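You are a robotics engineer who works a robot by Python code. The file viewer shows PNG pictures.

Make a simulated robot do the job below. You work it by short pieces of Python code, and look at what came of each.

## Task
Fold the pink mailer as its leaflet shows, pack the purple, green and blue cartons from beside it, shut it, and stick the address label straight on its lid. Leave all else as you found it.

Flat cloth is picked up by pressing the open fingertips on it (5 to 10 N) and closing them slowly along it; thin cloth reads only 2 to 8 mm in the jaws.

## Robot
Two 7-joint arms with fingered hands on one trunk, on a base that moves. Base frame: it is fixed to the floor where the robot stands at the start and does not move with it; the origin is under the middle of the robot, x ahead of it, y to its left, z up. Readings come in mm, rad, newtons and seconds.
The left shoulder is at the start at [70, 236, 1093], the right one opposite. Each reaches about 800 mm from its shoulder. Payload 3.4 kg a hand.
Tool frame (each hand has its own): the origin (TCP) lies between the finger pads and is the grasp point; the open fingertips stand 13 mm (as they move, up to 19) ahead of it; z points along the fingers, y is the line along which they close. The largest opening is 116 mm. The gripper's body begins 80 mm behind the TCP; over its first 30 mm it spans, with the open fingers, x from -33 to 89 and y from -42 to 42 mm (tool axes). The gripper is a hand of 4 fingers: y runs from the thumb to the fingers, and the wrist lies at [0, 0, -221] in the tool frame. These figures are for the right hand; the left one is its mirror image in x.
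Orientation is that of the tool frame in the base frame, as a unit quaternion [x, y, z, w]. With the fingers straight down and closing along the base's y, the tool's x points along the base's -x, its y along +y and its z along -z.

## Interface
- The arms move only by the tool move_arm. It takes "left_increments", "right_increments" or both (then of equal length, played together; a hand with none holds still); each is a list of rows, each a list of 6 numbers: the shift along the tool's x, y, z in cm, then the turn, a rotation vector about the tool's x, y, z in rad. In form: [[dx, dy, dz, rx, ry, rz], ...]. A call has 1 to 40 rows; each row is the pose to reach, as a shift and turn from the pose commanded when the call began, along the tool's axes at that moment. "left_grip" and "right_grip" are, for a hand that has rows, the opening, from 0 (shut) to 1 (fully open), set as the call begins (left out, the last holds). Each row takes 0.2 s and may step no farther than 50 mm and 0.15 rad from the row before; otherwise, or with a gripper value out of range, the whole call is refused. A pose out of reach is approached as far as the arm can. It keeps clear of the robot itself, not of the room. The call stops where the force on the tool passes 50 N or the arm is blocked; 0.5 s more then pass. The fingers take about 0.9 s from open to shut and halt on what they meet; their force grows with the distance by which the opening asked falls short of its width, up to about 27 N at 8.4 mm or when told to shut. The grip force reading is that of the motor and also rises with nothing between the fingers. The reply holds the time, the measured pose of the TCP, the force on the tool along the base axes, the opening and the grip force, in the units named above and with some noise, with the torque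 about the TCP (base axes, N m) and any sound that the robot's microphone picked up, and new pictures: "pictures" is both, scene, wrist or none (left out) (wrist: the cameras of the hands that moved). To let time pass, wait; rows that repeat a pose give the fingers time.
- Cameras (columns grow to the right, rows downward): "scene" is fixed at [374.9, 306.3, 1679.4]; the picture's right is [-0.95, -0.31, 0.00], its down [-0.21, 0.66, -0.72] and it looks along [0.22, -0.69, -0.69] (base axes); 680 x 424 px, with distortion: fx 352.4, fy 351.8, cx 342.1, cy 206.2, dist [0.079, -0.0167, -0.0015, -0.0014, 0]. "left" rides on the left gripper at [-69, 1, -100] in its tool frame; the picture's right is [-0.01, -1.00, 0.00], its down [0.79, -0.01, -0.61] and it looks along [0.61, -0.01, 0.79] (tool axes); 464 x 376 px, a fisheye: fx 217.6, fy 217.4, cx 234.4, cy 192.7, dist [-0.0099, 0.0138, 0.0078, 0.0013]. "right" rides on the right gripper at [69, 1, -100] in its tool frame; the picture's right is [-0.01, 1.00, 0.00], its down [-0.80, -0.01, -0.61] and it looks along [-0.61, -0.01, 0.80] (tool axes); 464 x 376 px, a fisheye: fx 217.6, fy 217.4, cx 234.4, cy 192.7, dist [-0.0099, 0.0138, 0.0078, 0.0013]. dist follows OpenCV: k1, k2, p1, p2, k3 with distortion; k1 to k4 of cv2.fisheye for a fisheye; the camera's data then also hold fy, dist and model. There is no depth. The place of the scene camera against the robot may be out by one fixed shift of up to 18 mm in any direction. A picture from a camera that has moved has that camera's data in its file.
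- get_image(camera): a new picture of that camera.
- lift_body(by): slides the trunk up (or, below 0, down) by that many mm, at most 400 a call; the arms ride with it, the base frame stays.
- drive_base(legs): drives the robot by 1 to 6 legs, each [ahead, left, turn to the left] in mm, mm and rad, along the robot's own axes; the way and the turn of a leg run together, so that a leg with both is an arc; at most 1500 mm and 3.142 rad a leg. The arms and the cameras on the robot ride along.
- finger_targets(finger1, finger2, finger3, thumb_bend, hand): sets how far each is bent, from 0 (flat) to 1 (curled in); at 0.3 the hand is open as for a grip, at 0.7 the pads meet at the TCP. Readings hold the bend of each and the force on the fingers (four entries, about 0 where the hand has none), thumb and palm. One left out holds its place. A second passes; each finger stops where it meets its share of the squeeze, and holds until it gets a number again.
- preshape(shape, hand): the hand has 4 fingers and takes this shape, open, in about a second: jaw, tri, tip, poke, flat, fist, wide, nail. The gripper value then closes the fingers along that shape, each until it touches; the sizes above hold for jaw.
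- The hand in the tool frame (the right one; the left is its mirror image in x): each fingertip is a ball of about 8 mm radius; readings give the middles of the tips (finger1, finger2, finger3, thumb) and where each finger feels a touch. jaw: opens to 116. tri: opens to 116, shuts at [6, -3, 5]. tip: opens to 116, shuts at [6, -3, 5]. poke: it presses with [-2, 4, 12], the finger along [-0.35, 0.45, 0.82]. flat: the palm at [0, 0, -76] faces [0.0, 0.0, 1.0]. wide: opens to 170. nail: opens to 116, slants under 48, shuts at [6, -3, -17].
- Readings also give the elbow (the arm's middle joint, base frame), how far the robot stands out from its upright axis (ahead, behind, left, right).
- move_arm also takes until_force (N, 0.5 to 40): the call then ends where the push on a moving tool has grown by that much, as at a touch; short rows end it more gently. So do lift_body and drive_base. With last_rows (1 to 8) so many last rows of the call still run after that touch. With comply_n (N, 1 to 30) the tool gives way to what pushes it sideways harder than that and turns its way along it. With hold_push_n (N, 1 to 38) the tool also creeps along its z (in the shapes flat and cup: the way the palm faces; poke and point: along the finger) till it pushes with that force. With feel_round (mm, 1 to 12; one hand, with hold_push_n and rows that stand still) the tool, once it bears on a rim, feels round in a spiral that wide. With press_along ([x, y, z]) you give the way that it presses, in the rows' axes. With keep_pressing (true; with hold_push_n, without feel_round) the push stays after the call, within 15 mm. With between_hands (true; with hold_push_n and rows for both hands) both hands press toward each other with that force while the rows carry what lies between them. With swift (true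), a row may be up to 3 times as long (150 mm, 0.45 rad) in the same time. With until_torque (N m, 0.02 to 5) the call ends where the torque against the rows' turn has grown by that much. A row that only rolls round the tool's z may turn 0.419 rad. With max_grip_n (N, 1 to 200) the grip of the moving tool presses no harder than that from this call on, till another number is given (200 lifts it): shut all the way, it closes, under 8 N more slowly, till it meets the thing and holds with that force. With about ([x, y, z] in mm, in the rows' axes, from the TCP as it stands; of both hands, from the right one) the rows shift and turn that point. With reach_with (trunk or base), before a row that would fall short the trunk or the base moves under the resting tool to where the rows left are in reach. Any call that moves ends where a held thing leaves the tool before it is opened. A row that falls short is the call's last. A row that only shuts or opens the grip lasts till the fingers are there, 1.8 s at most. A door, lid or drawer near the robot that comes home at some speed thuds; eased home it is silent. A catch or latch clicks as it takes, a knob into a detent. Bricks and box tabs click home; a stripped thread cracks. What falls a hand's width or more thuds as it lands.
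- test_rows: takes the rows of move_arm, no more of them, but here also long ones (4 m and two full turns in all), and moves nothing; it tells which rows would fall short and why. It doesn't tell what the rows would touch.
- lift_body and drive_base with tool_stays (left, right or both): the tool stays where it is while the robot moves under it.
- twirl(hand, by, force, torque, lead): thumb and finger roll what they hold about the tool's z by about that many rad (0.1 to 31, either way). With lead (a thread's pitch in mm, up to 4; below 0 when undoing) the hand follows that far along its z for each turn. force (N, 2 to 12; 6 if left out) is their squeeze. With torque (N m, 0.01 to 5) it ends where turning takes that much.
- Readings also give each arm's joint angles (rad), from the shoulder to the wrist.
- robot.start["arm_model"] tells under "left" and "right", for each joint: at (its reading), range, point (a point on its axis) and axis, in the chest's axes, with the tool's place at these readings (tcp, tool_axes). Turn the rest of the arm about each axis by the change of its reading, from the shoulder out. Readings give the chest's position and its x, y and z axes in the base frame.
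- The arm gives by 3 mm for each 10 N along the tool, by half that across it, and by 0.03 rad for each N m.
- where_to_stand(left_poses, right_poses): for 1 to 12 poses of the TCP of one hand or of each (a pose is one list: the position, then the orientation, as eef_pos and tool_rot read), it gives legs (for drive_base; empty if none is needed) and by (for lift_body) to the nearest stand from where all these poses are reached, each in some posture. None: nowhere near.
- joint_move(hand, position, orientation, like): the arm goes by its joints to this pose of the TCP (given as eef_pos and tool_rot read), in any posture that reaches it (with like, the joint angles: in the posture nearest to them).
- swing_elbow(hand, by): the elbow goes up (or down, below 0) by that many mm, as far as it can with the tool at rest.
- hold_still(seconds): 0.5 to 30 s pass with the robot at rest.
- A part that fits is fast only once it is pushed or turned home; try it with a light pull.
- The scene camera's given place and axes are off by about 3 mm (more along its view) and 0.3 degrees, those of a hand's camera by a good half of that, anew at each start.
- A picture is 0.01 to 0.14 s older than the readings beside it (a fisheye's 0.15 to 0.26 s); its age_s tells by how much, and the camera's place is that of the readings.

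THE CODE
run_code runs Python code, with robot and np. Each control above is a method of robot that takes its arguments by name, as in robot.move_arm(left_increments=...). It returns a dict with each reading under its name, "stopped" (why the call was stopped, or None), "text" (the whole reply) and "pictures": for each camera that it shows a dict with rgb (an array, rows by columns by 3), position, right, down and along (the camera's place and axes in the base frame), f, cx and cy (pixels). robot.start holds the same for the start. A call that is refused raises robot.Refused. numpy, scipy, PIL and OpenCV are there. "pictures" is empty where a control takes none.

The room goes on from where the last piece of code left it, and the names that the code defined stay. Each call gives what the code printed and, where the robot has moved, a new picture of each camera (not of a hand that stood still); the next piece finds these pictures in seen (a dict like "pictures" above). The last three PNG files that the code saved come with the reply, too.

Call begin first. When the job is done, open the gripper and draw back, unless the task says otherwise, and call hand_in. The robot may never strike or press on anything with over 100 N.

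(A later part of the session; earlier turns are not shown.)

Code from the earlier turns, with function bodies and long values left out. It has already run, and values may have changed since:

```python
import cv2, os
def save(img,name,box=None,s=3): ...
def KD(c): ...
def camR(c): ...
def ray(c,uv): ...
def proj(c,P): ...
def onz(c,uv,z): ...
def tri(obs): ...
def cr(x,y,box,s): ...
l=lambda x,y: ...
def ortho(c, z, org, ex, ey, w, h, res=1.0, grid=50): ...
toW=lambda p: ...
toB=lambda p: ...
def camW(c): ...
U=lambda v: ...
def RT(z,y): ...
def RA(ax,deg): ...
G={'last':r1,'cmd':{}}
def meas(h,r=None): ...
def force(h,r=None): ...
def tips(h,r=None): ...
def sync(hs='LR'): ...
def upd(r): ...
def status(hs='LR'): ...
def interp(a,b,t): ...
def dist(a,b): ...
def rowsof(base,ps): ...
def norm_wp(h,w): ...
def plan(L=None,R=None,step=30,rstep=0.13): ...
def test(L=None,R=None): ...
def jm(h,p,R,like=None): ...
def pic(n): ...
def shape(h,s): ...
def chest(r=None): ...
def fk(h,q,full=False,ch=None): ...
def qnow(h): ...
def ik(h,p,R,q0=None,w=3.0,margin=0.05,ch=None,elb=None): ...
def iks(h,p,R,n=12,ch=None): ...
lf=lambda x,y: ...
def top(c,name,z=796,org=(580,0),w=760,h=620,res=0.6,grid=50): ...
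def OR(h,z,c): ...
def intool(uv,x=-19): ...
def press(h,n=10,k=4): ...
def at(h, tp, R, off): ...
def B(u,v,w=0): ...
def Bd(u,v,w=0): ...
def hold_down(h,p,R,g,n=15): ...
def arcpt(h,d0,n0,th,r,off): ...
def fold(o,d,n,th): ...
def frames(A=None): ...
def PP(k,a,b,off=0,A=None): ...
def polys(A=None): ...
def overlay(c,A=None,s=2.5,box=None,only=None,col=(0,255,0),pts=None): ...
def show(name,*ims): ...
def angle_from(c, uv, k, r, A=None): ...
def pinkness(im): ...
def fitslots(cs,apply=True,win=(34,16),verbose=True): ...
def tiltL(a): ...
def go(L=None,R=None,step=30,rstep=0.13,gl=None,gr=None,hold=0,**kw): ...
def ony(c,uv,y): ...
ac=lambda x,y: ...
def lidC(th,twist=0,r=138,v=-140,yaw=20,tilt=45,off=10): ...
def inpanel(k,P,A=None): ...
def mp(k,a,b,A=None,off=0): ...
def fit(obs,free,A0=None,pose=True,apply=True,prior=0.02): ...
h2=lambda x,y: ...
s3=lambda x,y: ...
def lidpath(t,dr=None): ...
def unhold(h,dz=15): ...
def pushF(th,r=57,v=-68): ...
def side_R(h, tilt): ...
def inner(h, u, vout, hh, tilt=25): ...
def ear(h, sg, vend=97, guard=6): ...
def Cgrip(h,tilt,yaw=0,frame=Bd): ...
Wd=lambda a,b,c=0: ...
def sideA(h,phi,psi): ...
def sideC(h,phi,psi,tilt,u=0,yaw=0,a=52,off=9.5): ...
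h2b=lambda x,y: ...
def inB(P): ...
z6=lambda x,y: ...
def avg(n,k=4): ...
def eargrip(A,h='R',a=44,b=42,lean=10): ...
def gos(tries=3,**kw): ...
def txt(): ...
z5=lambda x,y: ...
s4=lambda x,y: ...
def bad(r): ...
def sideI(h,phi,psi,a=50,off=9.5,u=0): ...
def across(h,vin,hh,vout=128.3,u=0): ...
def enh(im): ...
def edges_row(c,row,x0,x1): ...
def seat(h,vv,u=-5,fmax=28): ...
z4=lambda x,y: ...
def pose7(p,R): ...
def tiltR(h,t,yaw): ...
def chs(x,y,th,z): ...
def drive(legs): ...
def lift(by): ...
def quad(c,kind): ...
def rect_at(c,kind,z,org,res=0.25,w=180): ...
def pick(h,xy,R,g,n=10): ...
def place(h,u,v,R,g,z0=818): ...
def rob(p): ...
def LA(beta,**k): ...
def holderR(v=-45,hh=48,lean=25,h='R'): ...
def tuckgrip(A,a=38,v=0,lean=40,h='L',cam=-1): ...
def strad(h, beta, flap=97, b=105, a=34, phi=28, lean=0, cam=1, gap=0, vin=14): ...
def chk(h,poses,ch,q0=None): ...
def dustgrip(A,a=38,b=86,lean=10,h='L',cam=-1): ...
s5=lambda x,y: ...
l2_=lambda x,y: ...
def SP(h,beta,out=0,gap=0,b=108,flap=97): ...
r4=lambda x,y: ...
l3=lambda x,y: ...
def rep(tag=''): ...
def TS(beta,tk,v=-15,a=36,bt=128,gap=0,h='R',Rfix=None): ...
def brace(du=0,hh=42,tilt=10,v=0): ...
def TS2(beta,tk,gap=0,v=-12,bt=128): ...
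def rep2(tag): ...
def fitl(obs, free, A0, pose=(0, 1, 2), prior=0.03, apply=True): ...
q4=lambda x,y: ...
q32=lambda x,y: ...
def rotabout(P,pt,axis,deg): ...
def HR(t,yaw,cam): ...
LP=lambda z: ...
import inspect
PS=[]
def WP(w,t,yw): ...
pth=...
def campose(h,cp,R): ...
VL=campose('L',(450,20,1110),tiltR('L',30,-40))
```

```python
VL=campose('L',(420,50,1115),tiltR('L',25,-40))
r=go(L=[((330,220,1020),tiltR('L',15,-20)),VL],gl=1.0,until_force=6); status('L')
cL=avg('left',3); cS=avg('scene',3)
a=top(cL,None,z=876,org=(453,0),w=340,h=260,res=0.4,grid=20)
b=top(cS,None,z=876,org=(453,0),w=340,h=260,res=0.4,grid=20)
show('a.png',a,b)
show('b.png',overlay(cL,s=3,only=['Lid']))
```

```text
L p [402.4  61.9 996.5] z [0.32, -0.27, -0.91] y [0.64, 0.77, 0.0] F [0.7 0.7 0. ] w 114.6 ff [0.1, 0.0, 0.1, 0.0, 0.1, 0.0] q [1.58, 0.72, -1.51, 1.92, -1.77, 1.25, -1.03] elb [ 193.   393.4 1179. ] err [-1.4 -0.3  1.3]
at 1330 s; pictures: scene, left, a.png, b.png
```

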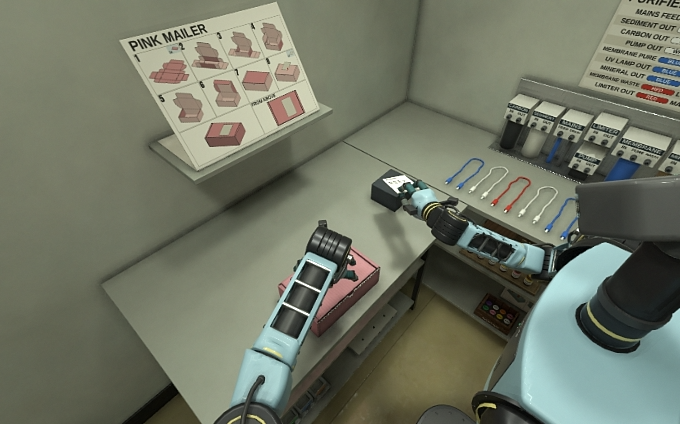

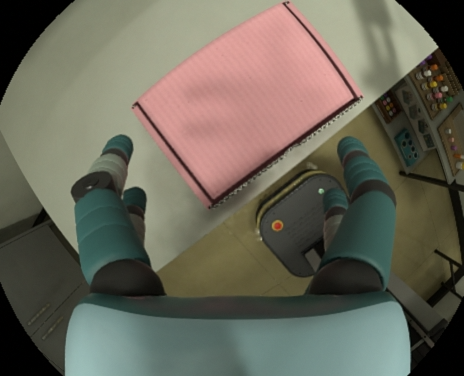

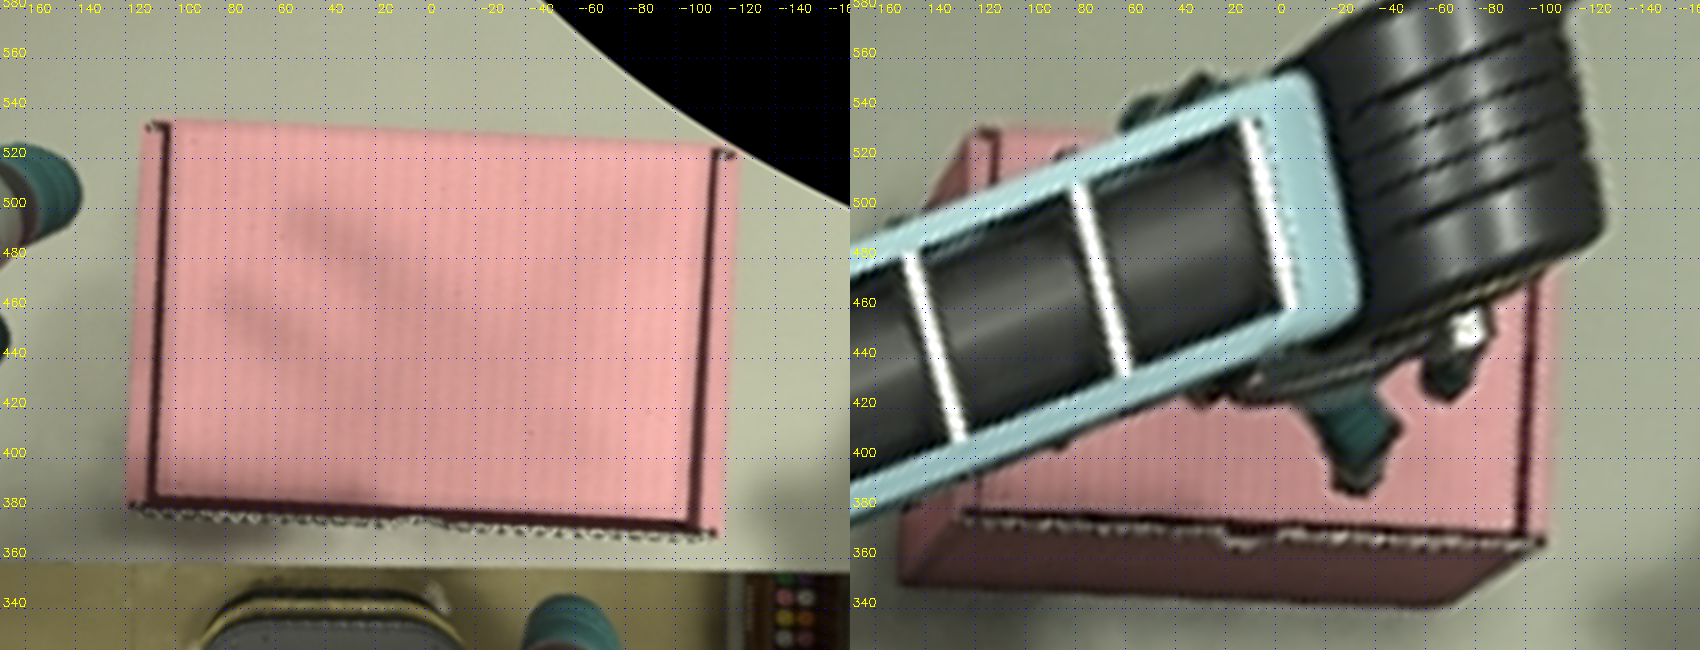

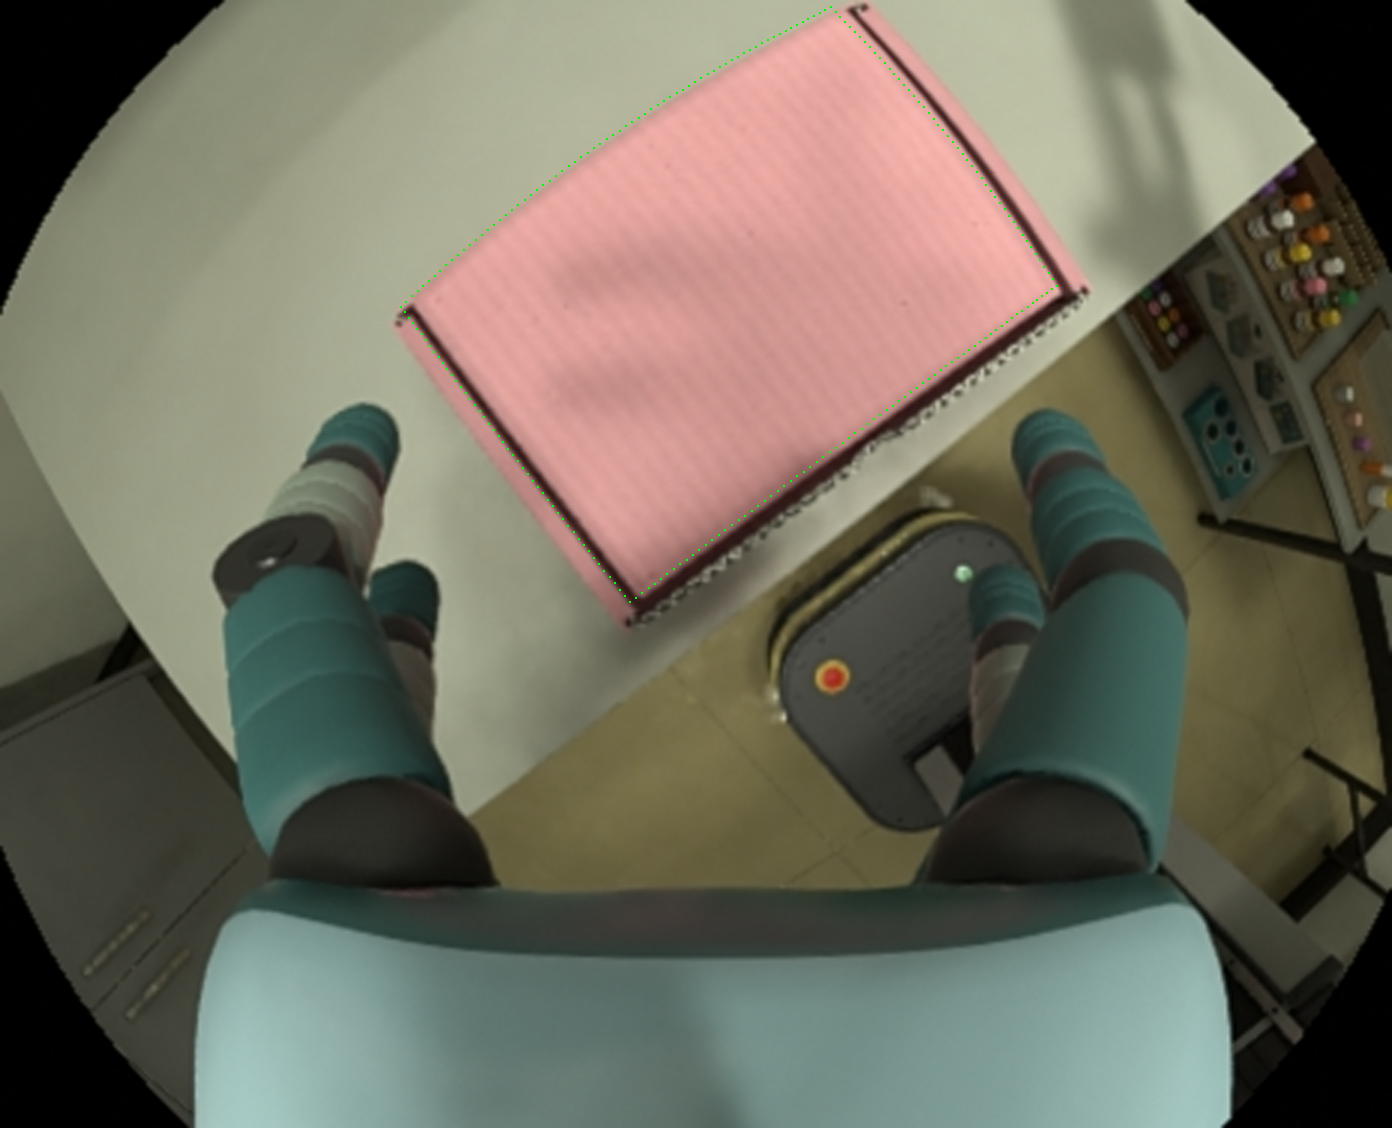

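```python
VL2=campose('L',(490,90,1135),tiltR('L',35,-70)); print(VL2[0])
test(L=[VL2])
r=go(L=[VL2],until_force=6); status('L'); print(tips('L'))
HV=(np.array([410,-20,950.]),HR(25,-2.3,-1))
r=go(R=[pth[3],((410,-20,975),HR(25,-2.3,-1))],step=25,rstep=0.08,until_force=4); 
r=go(R=[HV],step=10,until_force=3); status('R'); print(tips('R'))
cL=avg('left',3); cS=avg('scene',3); cR=avg('right',2)
show('b.png',overlay(cL,s=3,only=['Lid']))
show('a.png',overlay(cS,s=4,box=(250,180,450,350),only=['Lid']),overlay(cR,s=2,only=['Lid']))
```

```text
[ 489.3   88.9 1013.5]
every row is in reach
left fingertips at the last pose, as now bent (base frame): [[716.0, -190.0, 1021.0], [718.0, -159.0, 999.0], [586.0, -149.0, 999.0], [584.0, -180.0, 1021.0]]
L p [ 488.3   87.7 1012.5] z [0.2, -0.54, -0.82] y [0.94, 0.34, -0.0] F [ 0.8 -0.2 -0.2] w 114.6 ff [0.1, 0.0, 0.0, 0.1, 0.0, 0.0] q [1.46, 0.68, -1.35, 1.43, -1.38, 1.17, -2.1] elb [ 197.4  388.4 1158. ] err [-1.  -1.2 -1. ]
[[ 556.8   93.2 1020. ]
 [ 545.8  123.   997.9]
 [ 421.1   77.8  998.4]
 [ 432.3   48.5 1019.7]]
R p [411.6 -19.5 949.5] z [0.91, -0.04, -0.42] y [-0.42, 0.02, -0.91] F [ 0.5  0.7 -0.6] w 0.0 ff [6.5, 5.3, 5.0, 0.1, 6.6, 0.0] q [0.31, 0.14, -0.92, 2.03, -0.58, -1.42, -2.23] elb [  64.6 -250.8  919.9] err [ 1.6  0.5 -0.5]
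[[411.8 -39.1 941.8]
 [412.4  -0.4 942. ]
 [419.   -1.1 953. ]
 [416.1 -36.9 952.3]]
at 1348 s; pictures: scene, right, left, b.png, a.png
```

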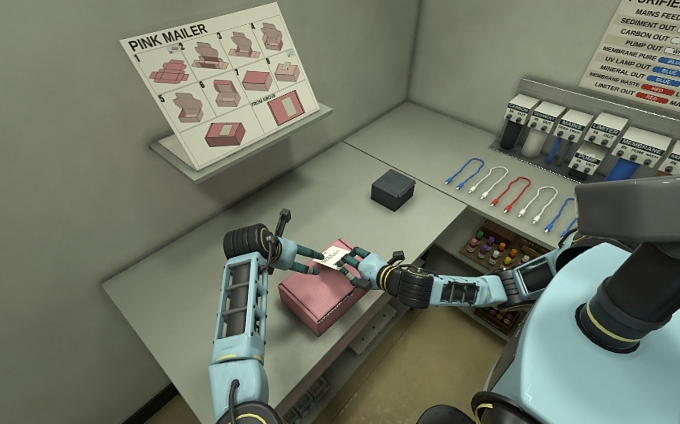

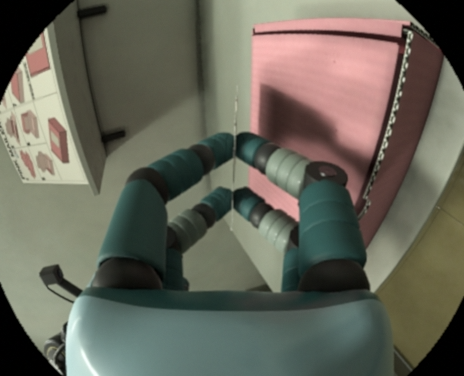

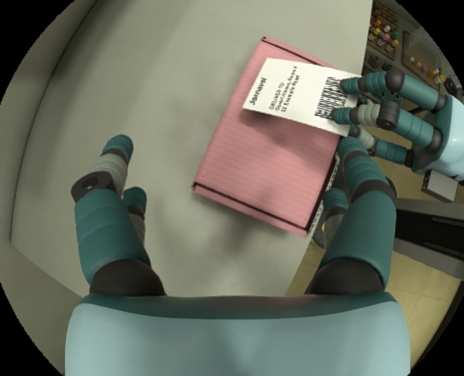

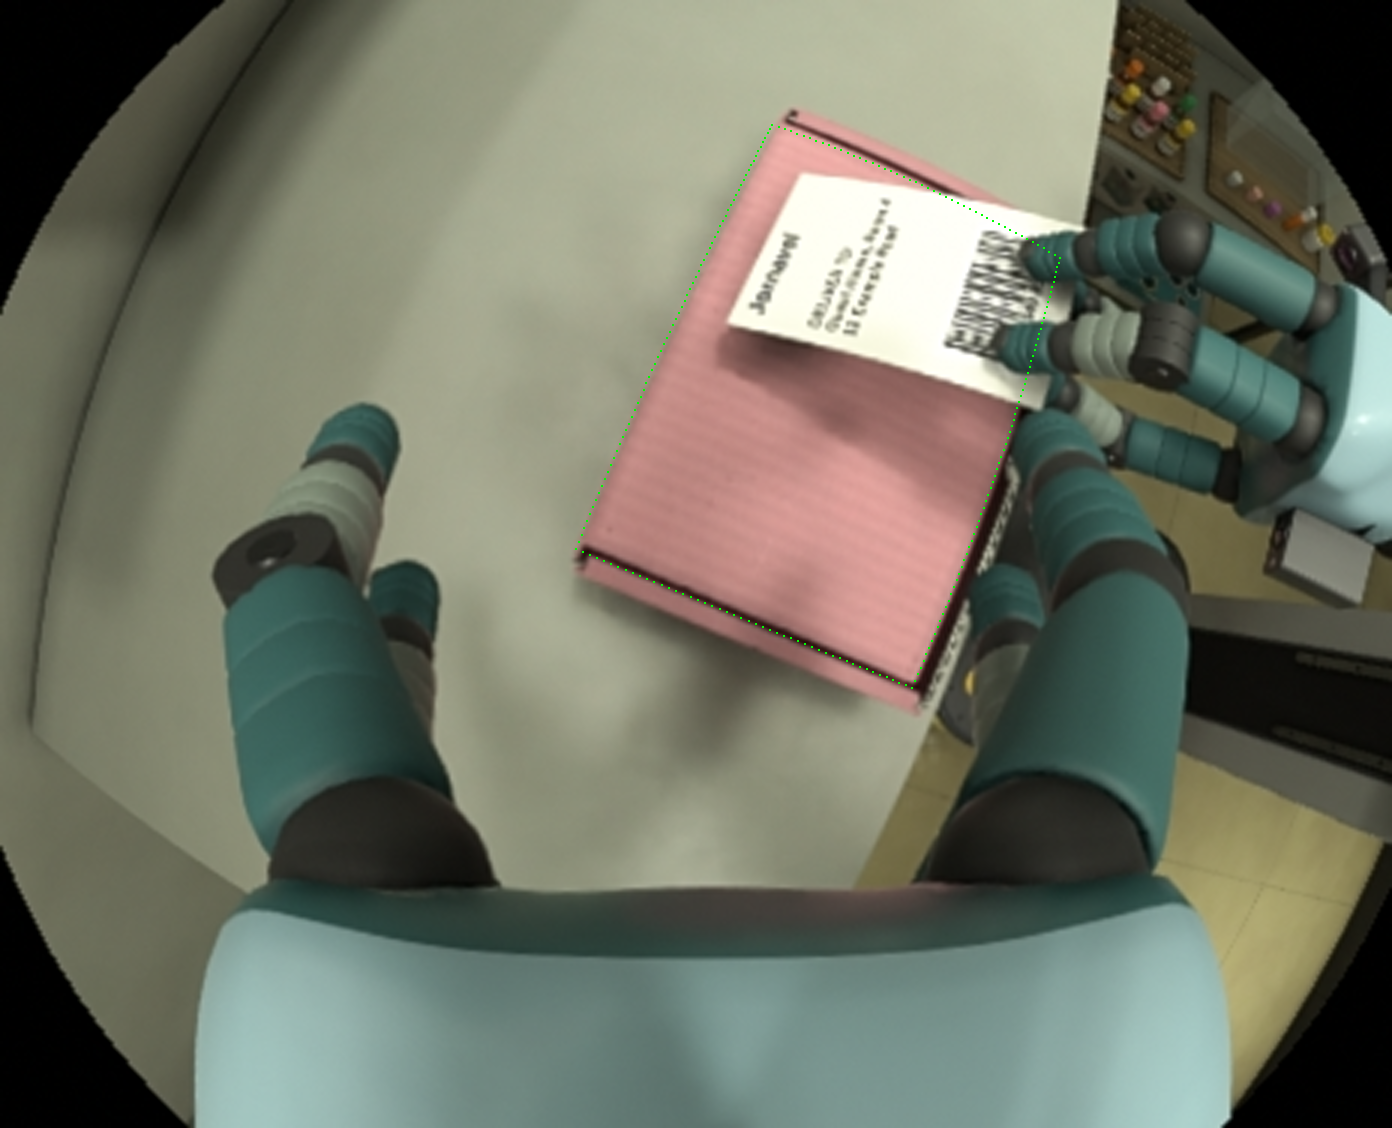

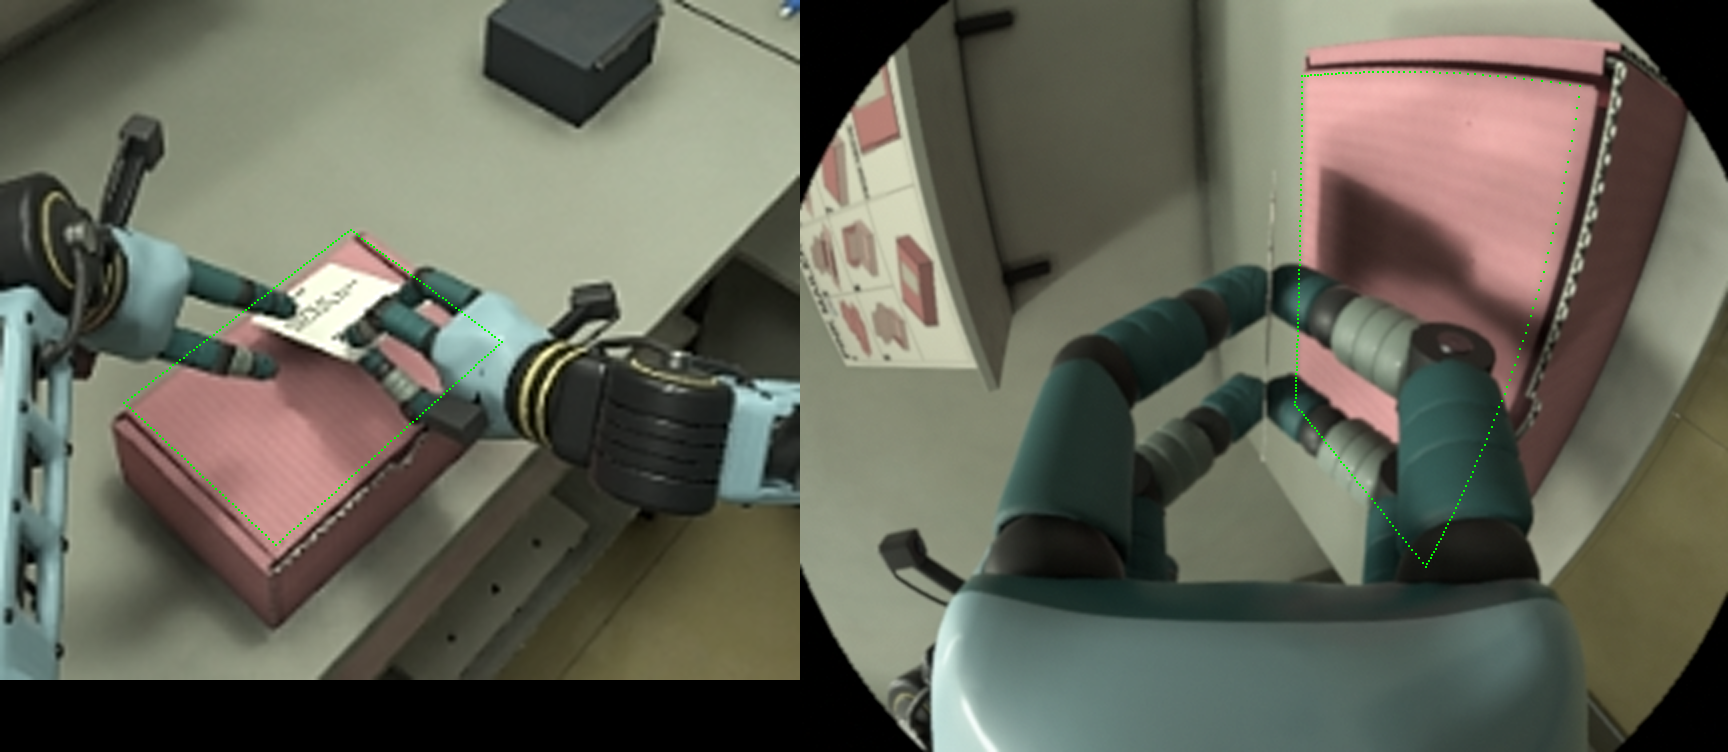

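```python
pR,RR=meas('R')
def onplane(c,uv,p0,n):
    d=ray(c,uv); return c['position']+d*((p0-c['position'])@n)/(d@n)
px=lambda x,y,s=3:((x+.5)/s-.5,(y+.5)/s-.5)
cs=[onplane(cL,px(*u_),pR+RR[:,1]*0.5,RR[:,1]) for u_ in [(801,173),(728,325),(1046,405),(1085,228)]]
for P in cs: print(np.round(P,1),np.round(RR.T@(P-pR),1))
for u_ in [(795,110),(576,566),(921,711)]: print(onz(cL,px(*u_),876))
a=ortho(cL,0,(0,0),(0,-1,0),(1,0,0),10,10,1,0) if False else None
def plane_img(c,o,ex,ey,w,h,res):
    xs=(np.arange(int(w/res))-int(w/res)/2)*res; ys=-(np.arange(int(h/res))-int(h/res)/2)*res
    X,Y=np.meshgrid(xs,ys); P=o+X[...,None]*ex+Y[...,None]*ey
    uv=proj(c,P.reshape(-1,3)).reshape(X.shape+(2,)).astype(np.float32)
    return cv2.remap(c['rgb'],uv[...,0],uv[...,1],cv2.INTER_CUBIC)
a=plane_img(cL,pR+RR[:,2]*50+RR[:,1]*.5,RR[:,0],RR[:,2],140,160,0.25)
for g in range(0,560,40): a[::6,g]=(0,0,255)
for g in range(0,640,40): a[g,::6]=(0,0,255)
b=top(cL,None,z=876,org=(453,0),w=340,h=256,res=0.4,grid=20)
show('a.png',a,b)
```

```text
[505.2 -67.6 904.5] [ 44.    0.5 105.6]
[509.    7.8 904. ] [-31.5   0.5 106.4]
[404.1   8.2 952.9] [-27.4   0.5  -9.3]
[403.5 -65.  951.9] [45.7  0.5 -6.5]
[ 521.4 -123.   876. ]
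[534.  112.5 876. ]
[378.8 119.7 876. ]
at 1348 s; pictures: a.png
```

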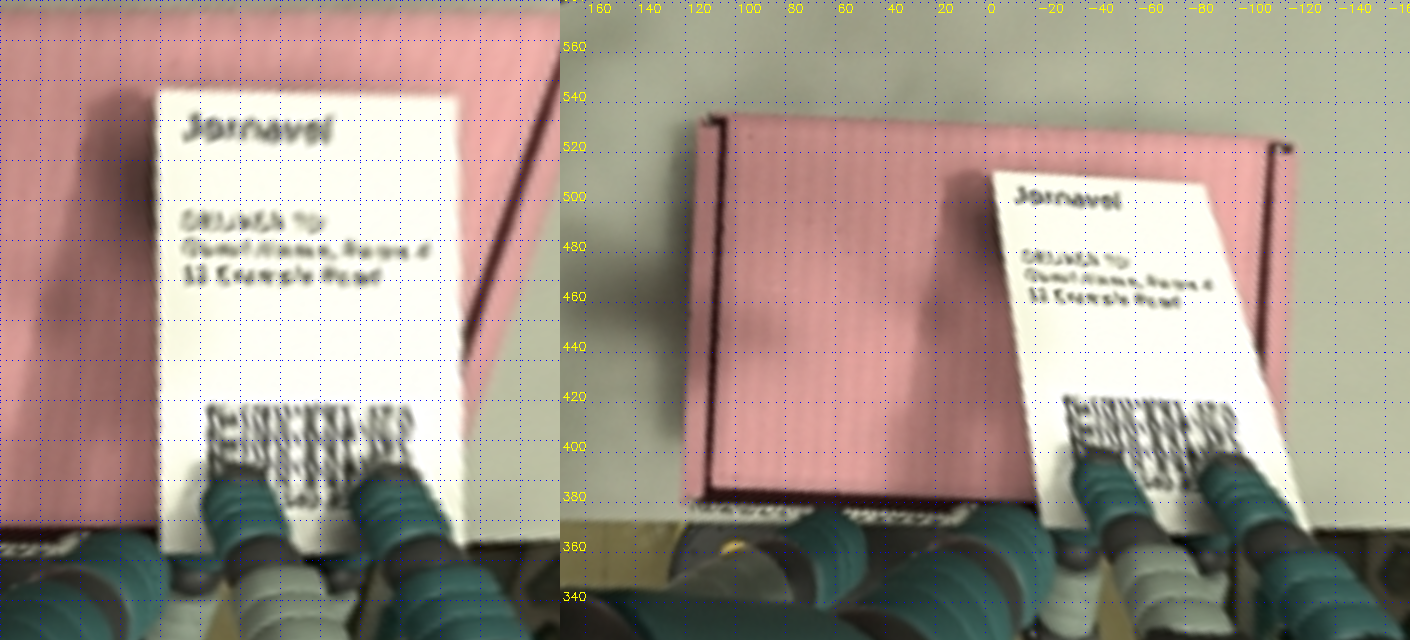

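```python
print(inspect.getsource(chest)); print(chest())
RLp=tiltR('L',10,-2.4)
PL=at('L',(498,-22,888),RLp,(19,0,4.5)); print(PL[0])
PRt=(np.array([412,-14,919.]),HR(24,-2.9,-1)); PRb=(PRt[0]-PRt[1][:,2]*45,PRt[1])
ch0=chest()
for dx,dy,dz in [(0,0,0),(50,0,0),(70,0,0),(70,20,0),(60,0,-30)]:
    ch=(ch0[0]+[dx,dy,dz],ch0[1]); print(dx,dy,dz)
    chk('L',[(PL[0]+[0,0,60],PL[1]),PL],ch); chk('R',[PRt,PRb],ch)
print(G['last']['text'])
```

```text
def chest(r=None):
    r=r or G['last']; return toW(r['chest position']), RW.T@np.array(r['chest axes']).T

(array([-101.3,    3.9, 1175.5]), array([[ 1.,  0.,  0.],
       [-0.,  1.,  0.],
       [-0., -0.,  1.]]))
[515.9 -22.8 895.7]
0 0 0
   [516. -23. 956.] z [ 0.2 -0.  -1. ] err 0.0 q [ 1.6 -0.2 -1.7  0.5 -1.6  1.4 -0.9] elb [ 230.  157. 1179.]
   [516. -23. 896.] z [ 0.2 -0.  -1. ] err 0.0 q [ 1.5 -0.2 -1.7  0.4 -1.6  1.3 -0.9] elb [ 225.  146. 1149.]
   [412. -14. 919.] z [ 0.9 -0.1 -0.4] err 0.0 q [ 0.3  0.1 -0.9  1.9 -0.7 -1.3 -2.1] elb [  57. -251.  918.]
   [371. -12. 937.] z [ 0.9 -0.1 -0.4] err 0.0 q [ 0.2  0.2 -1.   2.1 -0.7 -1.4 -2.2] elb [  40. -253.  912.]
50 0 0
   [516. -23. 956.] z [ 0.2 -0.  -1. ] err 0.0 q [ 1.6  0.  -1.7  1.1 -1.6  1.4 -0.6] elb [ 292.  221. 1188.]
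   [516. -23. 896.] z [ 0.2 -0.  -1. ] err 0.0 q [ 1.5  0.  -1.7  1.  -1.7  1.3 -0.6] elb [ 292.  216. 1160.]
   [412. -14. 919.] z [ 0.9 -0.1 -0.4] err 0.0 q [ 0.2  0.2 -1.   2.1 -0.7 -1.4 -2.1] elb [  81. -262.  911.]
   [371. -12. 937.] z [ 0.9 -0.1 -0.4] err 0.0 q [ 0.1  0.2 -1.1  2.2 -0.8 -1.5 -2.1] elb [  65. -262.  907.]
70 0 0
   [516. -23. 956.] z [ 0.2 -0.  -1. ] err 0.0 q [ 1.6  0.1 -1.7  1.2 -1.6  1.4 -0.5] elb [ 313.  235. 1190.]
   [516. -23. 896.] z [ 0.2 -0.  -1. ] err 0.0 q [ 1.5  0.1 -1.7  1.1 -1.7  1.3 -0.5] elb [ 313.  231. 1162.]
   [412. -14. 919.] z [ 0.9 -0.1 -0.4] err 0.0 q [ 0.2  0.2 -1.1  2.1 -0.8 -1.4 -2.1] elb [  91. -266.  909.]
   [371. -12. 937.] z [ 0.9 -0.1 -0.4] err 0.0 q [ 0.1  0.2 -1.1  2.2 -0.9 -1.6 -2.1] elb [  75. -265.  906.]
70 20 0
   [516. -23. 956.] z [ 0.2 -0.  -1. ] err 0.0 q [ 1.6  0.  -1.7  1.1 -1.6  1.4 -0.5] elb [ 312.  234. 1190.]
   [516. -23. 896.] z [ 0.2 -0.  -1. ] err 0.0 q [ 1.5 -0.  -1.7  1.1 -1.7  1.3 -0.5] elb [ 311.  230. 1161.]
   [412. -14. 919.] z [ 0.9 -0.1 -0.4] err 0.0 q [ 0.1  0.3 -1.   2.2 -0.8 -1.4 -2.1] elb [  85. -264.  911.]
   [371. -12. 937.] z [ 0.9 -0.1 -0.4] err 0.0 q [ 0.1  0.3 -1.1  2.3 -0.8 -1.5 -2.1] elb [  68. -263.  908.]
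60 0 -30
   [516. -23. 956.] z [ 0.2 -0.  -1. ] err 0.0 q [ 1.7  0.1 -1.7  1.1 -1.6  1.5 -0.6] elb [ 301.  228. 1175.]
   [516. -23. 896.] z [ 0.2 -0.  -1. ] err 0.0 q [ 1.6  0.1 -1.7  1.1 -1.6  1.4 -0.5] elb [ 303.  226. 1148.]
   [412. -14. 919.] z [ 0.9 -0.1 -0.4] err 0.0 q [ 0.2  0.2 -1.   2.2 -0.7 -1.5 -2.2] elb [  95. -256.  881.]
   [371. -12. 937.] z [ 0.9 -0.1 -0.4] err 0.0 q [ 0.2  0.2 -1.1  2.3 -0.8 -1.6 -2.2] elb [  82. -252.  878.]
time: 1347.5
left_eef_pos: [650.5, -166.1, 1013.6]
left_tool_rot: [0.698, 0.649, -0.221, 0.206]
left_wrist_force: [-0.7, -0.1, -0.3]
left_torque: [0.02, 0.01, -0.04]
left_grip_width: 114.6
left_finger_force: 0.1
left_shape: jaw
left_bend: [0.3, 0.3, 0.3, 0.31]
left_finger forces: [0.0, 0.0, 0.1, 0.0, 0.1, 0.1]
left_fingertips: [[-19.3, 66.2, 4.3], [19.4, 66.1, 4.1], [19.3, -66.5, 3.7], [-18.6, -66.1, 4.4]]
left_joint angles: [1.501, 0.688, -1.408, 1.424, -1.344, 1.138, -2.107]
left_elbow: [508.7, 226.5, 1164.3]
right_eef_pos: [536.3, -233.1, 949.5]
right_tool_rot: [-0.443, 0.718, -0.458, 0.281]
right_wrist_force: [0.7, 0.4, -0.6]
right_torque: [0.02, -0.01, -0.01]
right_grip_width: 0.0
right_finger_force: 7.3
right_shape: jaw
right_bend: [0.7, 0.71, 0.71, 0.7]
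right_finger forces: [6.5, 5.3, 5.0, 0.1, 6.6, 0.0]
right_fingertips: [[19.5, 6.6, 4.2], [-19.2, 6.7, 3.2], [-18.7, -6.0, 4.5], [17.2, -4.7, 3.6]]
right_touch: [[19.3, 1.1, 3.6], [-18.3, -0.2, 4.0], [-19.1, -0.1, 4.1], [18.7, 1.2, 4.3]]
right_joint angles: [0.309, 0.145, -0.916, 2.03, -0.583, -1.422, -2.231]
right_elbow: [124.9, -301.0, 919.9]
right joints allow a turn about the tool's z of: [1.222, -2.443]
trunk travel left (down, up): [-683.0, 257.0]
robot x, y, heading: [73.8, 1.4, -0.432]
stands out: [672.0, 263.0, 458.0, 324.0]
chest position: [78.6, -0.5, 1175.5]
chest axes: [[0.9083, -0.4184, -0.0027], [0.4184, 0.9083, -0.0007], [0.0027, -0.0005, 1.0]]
at 1348 s; pictures: none, as the robot has not moved
```

```python
r=upd(robot.drive_base(legs=[[55,0,0]],tool_stays='both')); print(r['stopped']); sync('LR'); status()
RT_=HR(24,-2.9,-1)
P1=(np.array([412,-14,928.]),RT_)
r=go(R=[P1],step=6,until_force=3,hold=2); status('R')
cL=avg('left',3); pR,RR=meas('R')
b=top(cL,None,z=876,org=(453,0),w=300,h=220,res=0.3,grid=20)
LC=lambda: [meas('R')[0]+meas('R')[1]@np.array(o) for o in [(45,.5,106),(-31,.5,106),(-30,.5,-8),(46,.5,-8)]]
print(np.round(LC(),1))
show('a.png',b,overlay(cL,s=3,box=(170,20,464,250),only=[],pts=LC()))
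```

```text
None
L p [ 485.4   87.8 1014.3] z [0.2, -0.54, -0.82] y [0.94, 0.34, 0.0] F [ 0.2 -0.2 -0.8] w 114.6 ff [0.0, 0.0, 0.0, 0.0, 0.1, 0.1] q [1.49, 0.84, -1.41, 1.72, -1.4, 1.1, -1.95] elb [ 224.4  423.2 1164.5] err [0. 0. 0.]
R p [409.6 -20.6 949.3] z [0.91, -0.04, -0.42] y [-0.42, 0.02, -0.91] F [ 0.2 -0.2 -0.6] w 0.0 ff [6.4, 5.3, 5.0, 0.1, 6.5, 0.1] q [0.21, 0.19, -1.02, 2.18, -0.69, -1.51, -2.21] elb [  91.1 -261.8  914.7] err [0. 0. 0.]
R p [412.3 -14.4 929.2] z [0.91, -0.05, -0.41] y [-0.41, 0.02, -0.91] F [ 0.1  0.4 -0.6] w 0.0 ff [6.0, 5.3, 5.0, 0.0, 6.4, 0.0] q [0.2, 0.19, -1.04, 2.1, -0.74, -1.46, -2.13] elb [  84.8 -260.9  913.2] err [ 0.3 -0.4  1.2]
[[506.4 -64.3 885.5]
 [510.4  11.6 885.7]
 [406.4  16.  932.1]
 [402.4 -59.9 931.9]]
at 1351 s; pictures: scene, right, a.png
```

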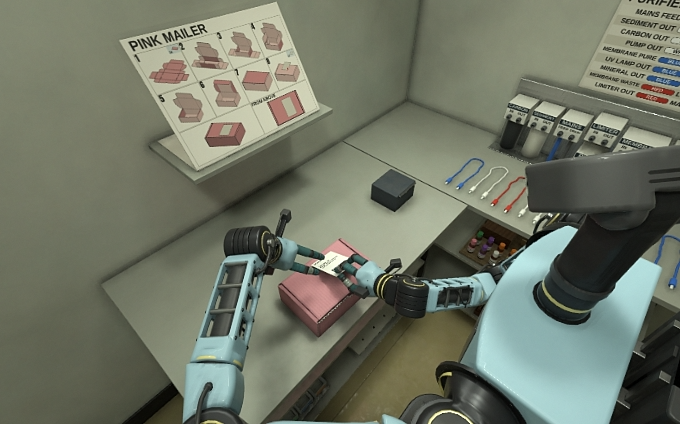

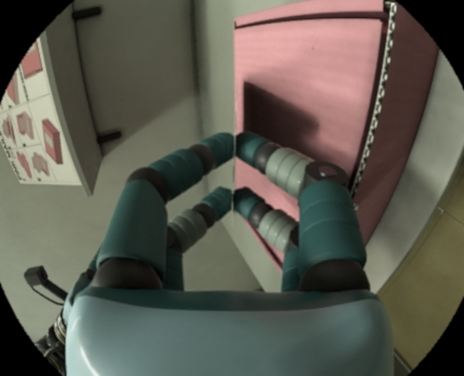

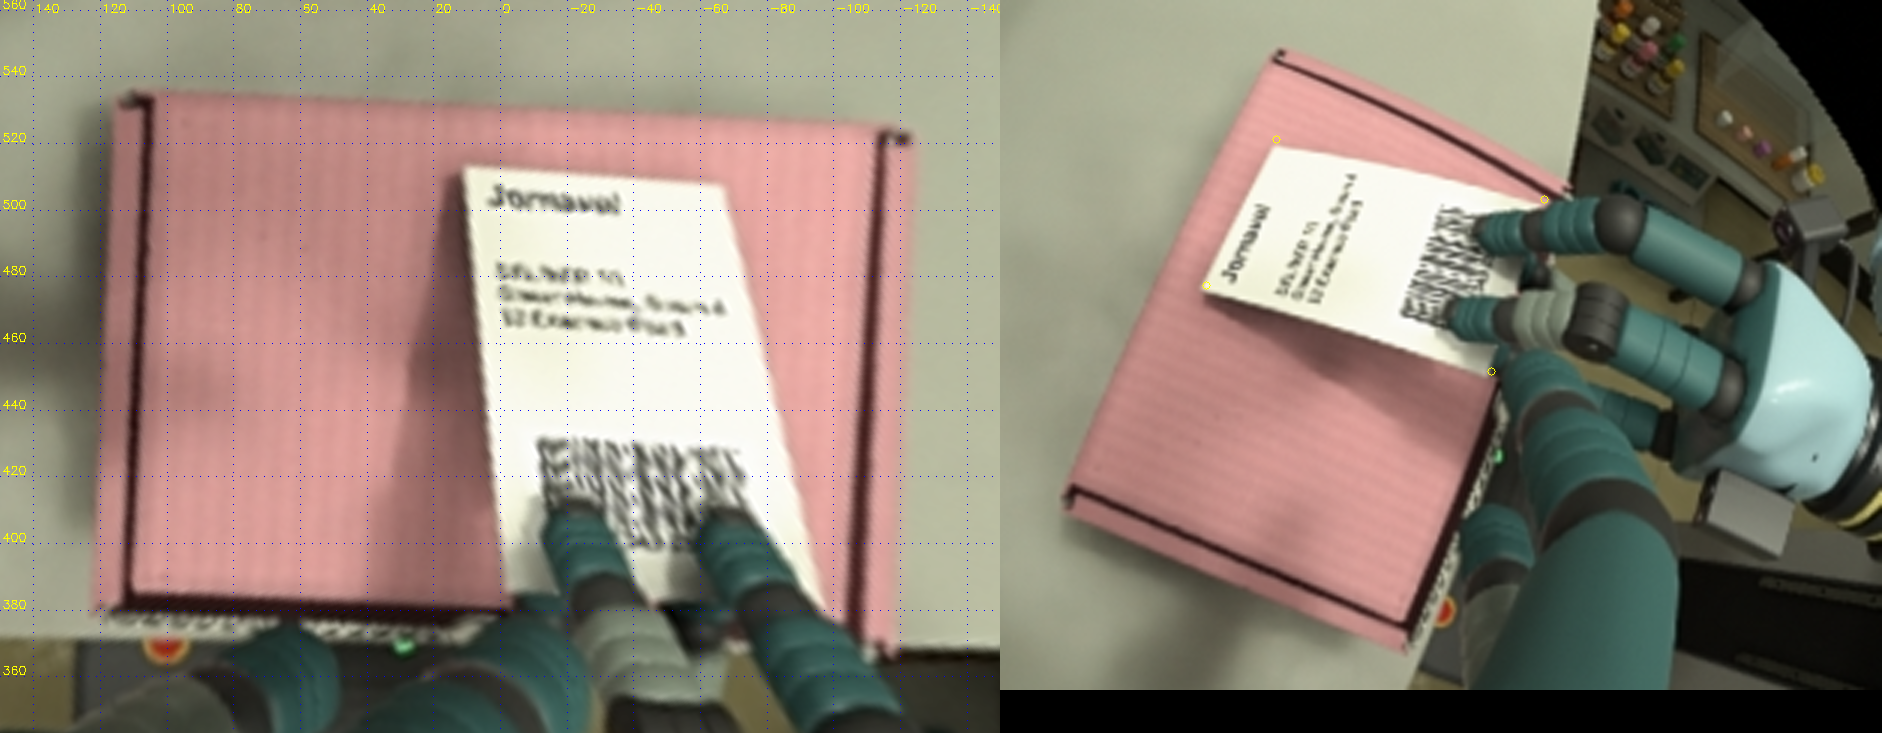

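```python
RT_=HR(24,-2.4,-1)
P1=(np.array([412.5,-11.5,921.]),RT_)
r=go(R=[P1],step=3,until_force=2,hold=2); status('R')
cL=avg('left',5); pR,RR=meas('R')
def edgefit(c,o,ex,ey,n,a0,a1,ch=2,half=4):
    # edge near the line a0->a1 (2D coords in plane o,ex,ey); returns 3D points on the edge
    a0=np.array(a0,float);a1=np.array(a1,float); d=U(a1-a0); nn=np.array([-d[1],d[0]]); out=[]
    img=c['rgb'][...,ch].astype(np.float32); ts=np.arange(-half,half+.01,0.1)
    for s in np.linspace(0,1,n):
        Q=a0+(a1-a0)*s+ts[:,None]*nn; P=o+Q[:,:1]*ex+Q[:,1:]*ey
        uv=proj(c,P).astype(np.float32); v=cv2.remap(img,uv[None,:,0],uv[None,:,1],cv2.INTER_LINEAR)[0]
        g=np.abs(np.gradient(v))**2; out.append(a0+(a1-a0)*s+nn*(g@ts)/g.sum())
    out=np.array(out); m=out.mean(0); w=np.linalg.svd(out-m)[2][0]; w*=np.sign(w@d)
    return m,np.degrees(np.arctan2(w[1],w[0])),np.std((out-m)@np.array([-w[1],w[0]]))
o=pR+RR[:,1]*.5
print('label far',edgefit(cL,o,RR[:,0],RR[:,2],30,(-27,106),(40,106),1))
print('label left',edgefit(cL,o,RR[:,0],RR[:,2],30,(-32,5),(-32,100),1))
print('label right',edgefit(cL,o,RR[:,0],RR[:,2],30,(44,15),(43,100),1))
o=np.array([0,0,876.]); ex=np.array([1.,0,0]); ey=np.array([0,1.,0])
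print('box back',edgefit(cL,o,ex,ey,40,(525.5,-105),(534.5,95),0))
print('box left',edgefit(cL,o,ex,ey,40,(388,122),(525,116),0))
b=top(cL,None,z=876,org=(453,0),w=300,h=220,res=0.3,grid=20)
show('a.png',b,overlay(cL,s=3,box=(170,20,464,250),only=[],pts=LC()))
```

```text
R p [412.7 -11.1 922.2] z [0.91, -0.04, -0.41] y [-0.41, 0.02, -0.91] F [-0.  -0.1  0.2] w 0.0 ff [6.1, 5.2, 5.0, 0.0, 6.5, 0.0] q [0.2, 0.2, -1.05, 2.09, -0.74, -1.44, -2.12] elb [  87.2 -259.5  910.9] err [0.2 0.4 1.2]
label far (array([  6.5, 107.1]), np.float64(-0.626785833058745), np.float64(0.47135623745489796))
label left (array([-32.9,  52.5]), np.float64(90.03380914335342), np.float64(0.1249658909098833))
label right (array([42.6, 57.5]), np.float64(90.10510550353587), np.float64(0.14509765979424463))
box back (array([529.6,  -5. ]), np.float64(87.67376789817789), np.float64(0.2290990805096133))
box left (array([456.5, 119. ]), np.float64(-2.38042638736983), np.float64(0.1400921887249066))
at 1352 s; pictures: scene, right, a.png
```

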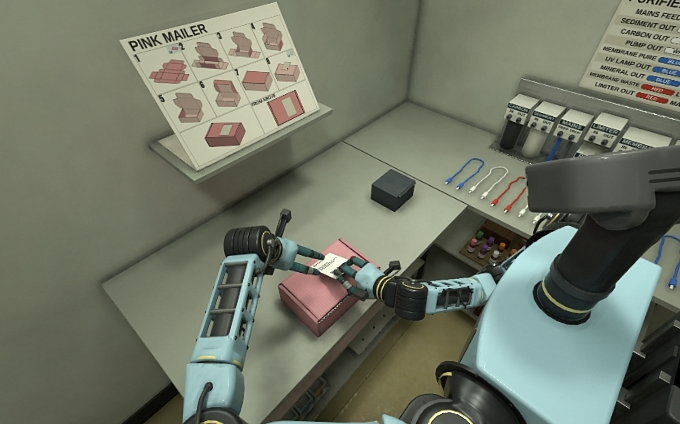

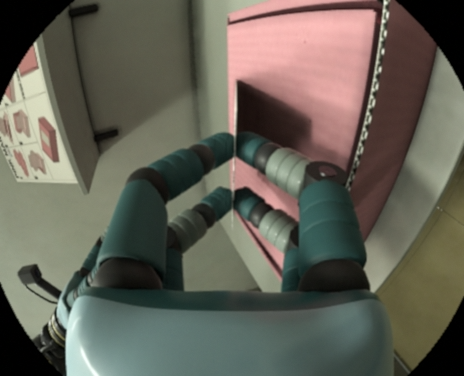

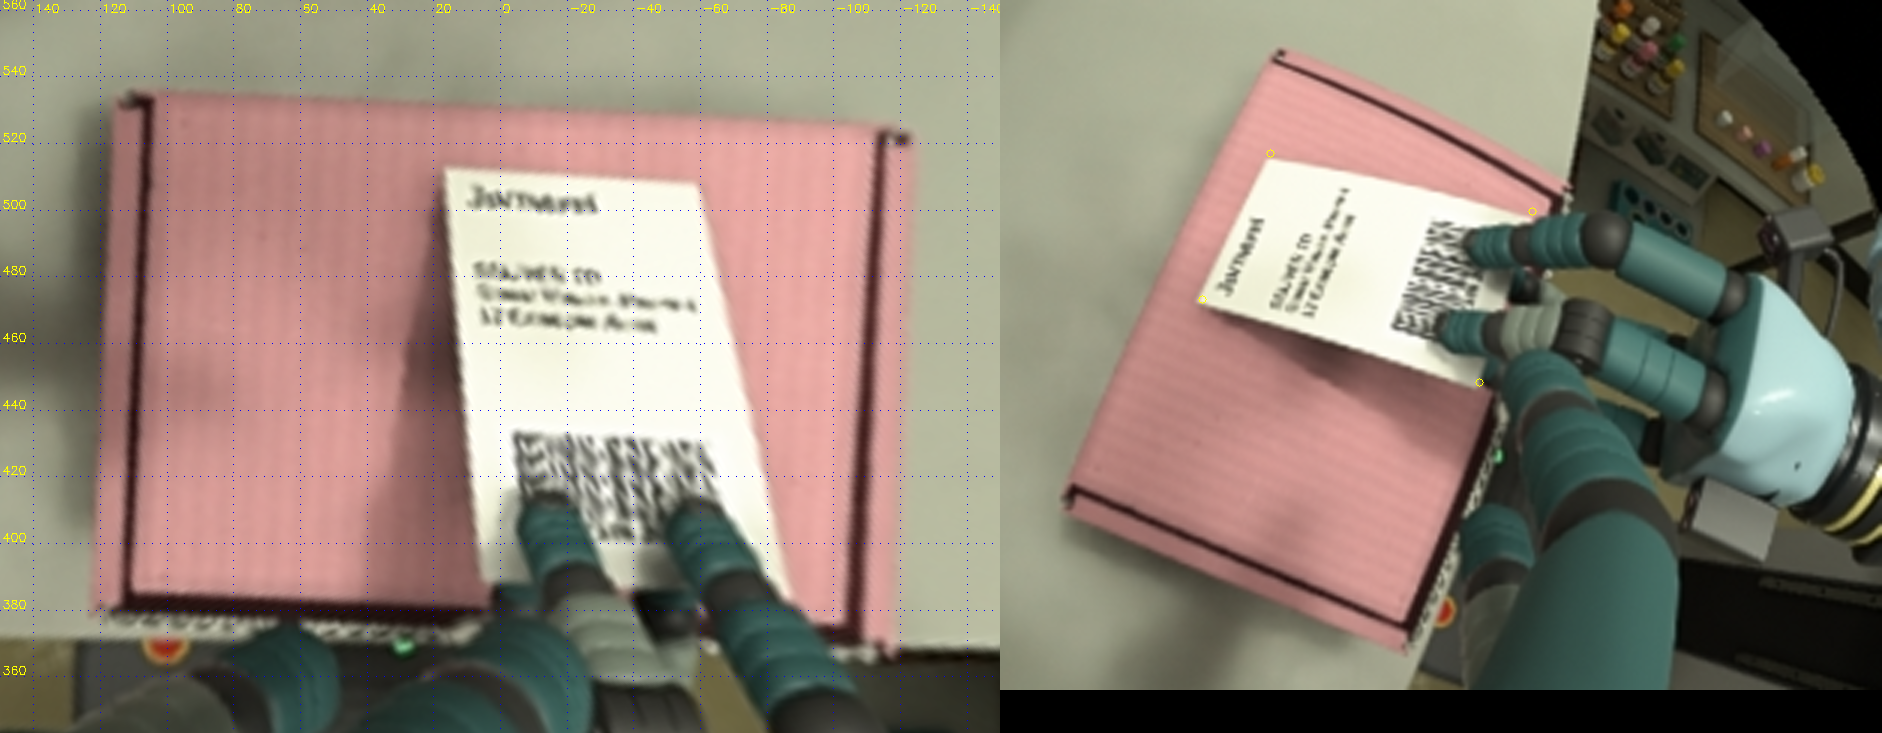

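```python
RT_=HR(24,-2.0,-1)
P1=(np.array([412.5,-12,918.5]),RT_)
r=go(R=[P1],step=2,until_force=2,hold=1); status('R')
RLp=tiltR('L',10,-2.3)
PL=at('L',(501.5,-21,888.5),RLp,(19,0,4.5)); print(PL[0])
wl=[((520,110,1010),tiltR('L',15,-20)),(PL[0]+[8,60,70],RLp),(PL[0]+[6,0,45],RLp)]
test(L=wl+[PL])
r=go(L=wl,gl=0.28,step=20,rstep=0.1,until_force=4); status('L'); print(tips('L'))
cL=avg('left',2); cR=avg('right',2); cS=avg('scene',2)
show('a.png',overlay(cL,s=2,only=[],pts=LC()),overlay(cR,s=2,only=[]))
show('b.png',overlay(cS,s=5,box=(250,180,450,350),only=[]))
```

```text
R p [413.5 -11.2 920.2] z [0.91, -0.03, -0.41] y [-0.41, 0.01, -0.91] F [-0.2  0.2  0.4] w 0.0 ff [6.1, 5.3, 5.0, 0.1, 6.5, 0.1] q [0.2, 0.2, -1.04, 2.09, -0.73, -1.43, -2.11] elb [  86.7 -265.4  911.2] err [1.  0.8 1.7]
[519.4 -21.7 896.2]
every row is in reach
left fingertips at the last pose, as now bent (base frame): [[682.0, -230.0, 895.0], [649.0, -213.0, 889.0], [589.0, -331.0, 889.0], [623.0, -348.0, 895.0]]
L p [528.5 -22.2 942.4] z [0.17, -0.01, -0.99] y [0.04, 1.0, -0.0] F [-0.2 -0.6 -0.3] w 31.4 ff [0.0, 0.0, 0.1, 0.0, 0.1, 0.1] q [1.57, 0.03, -1.62, 1.01, -1.68, 1.42, -0.61] elb [ 295.8  215.1 1176.2] err [ 3.  -0.5  1.2]
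[[548.7   1.3 940.3]
 [511.4   2.1 934.3]
 [509.8 -45.6 935. ]
 [547.3 -46.7 940.6]]
at 1361 s; pictures: scene, left, a.png, b.png
```

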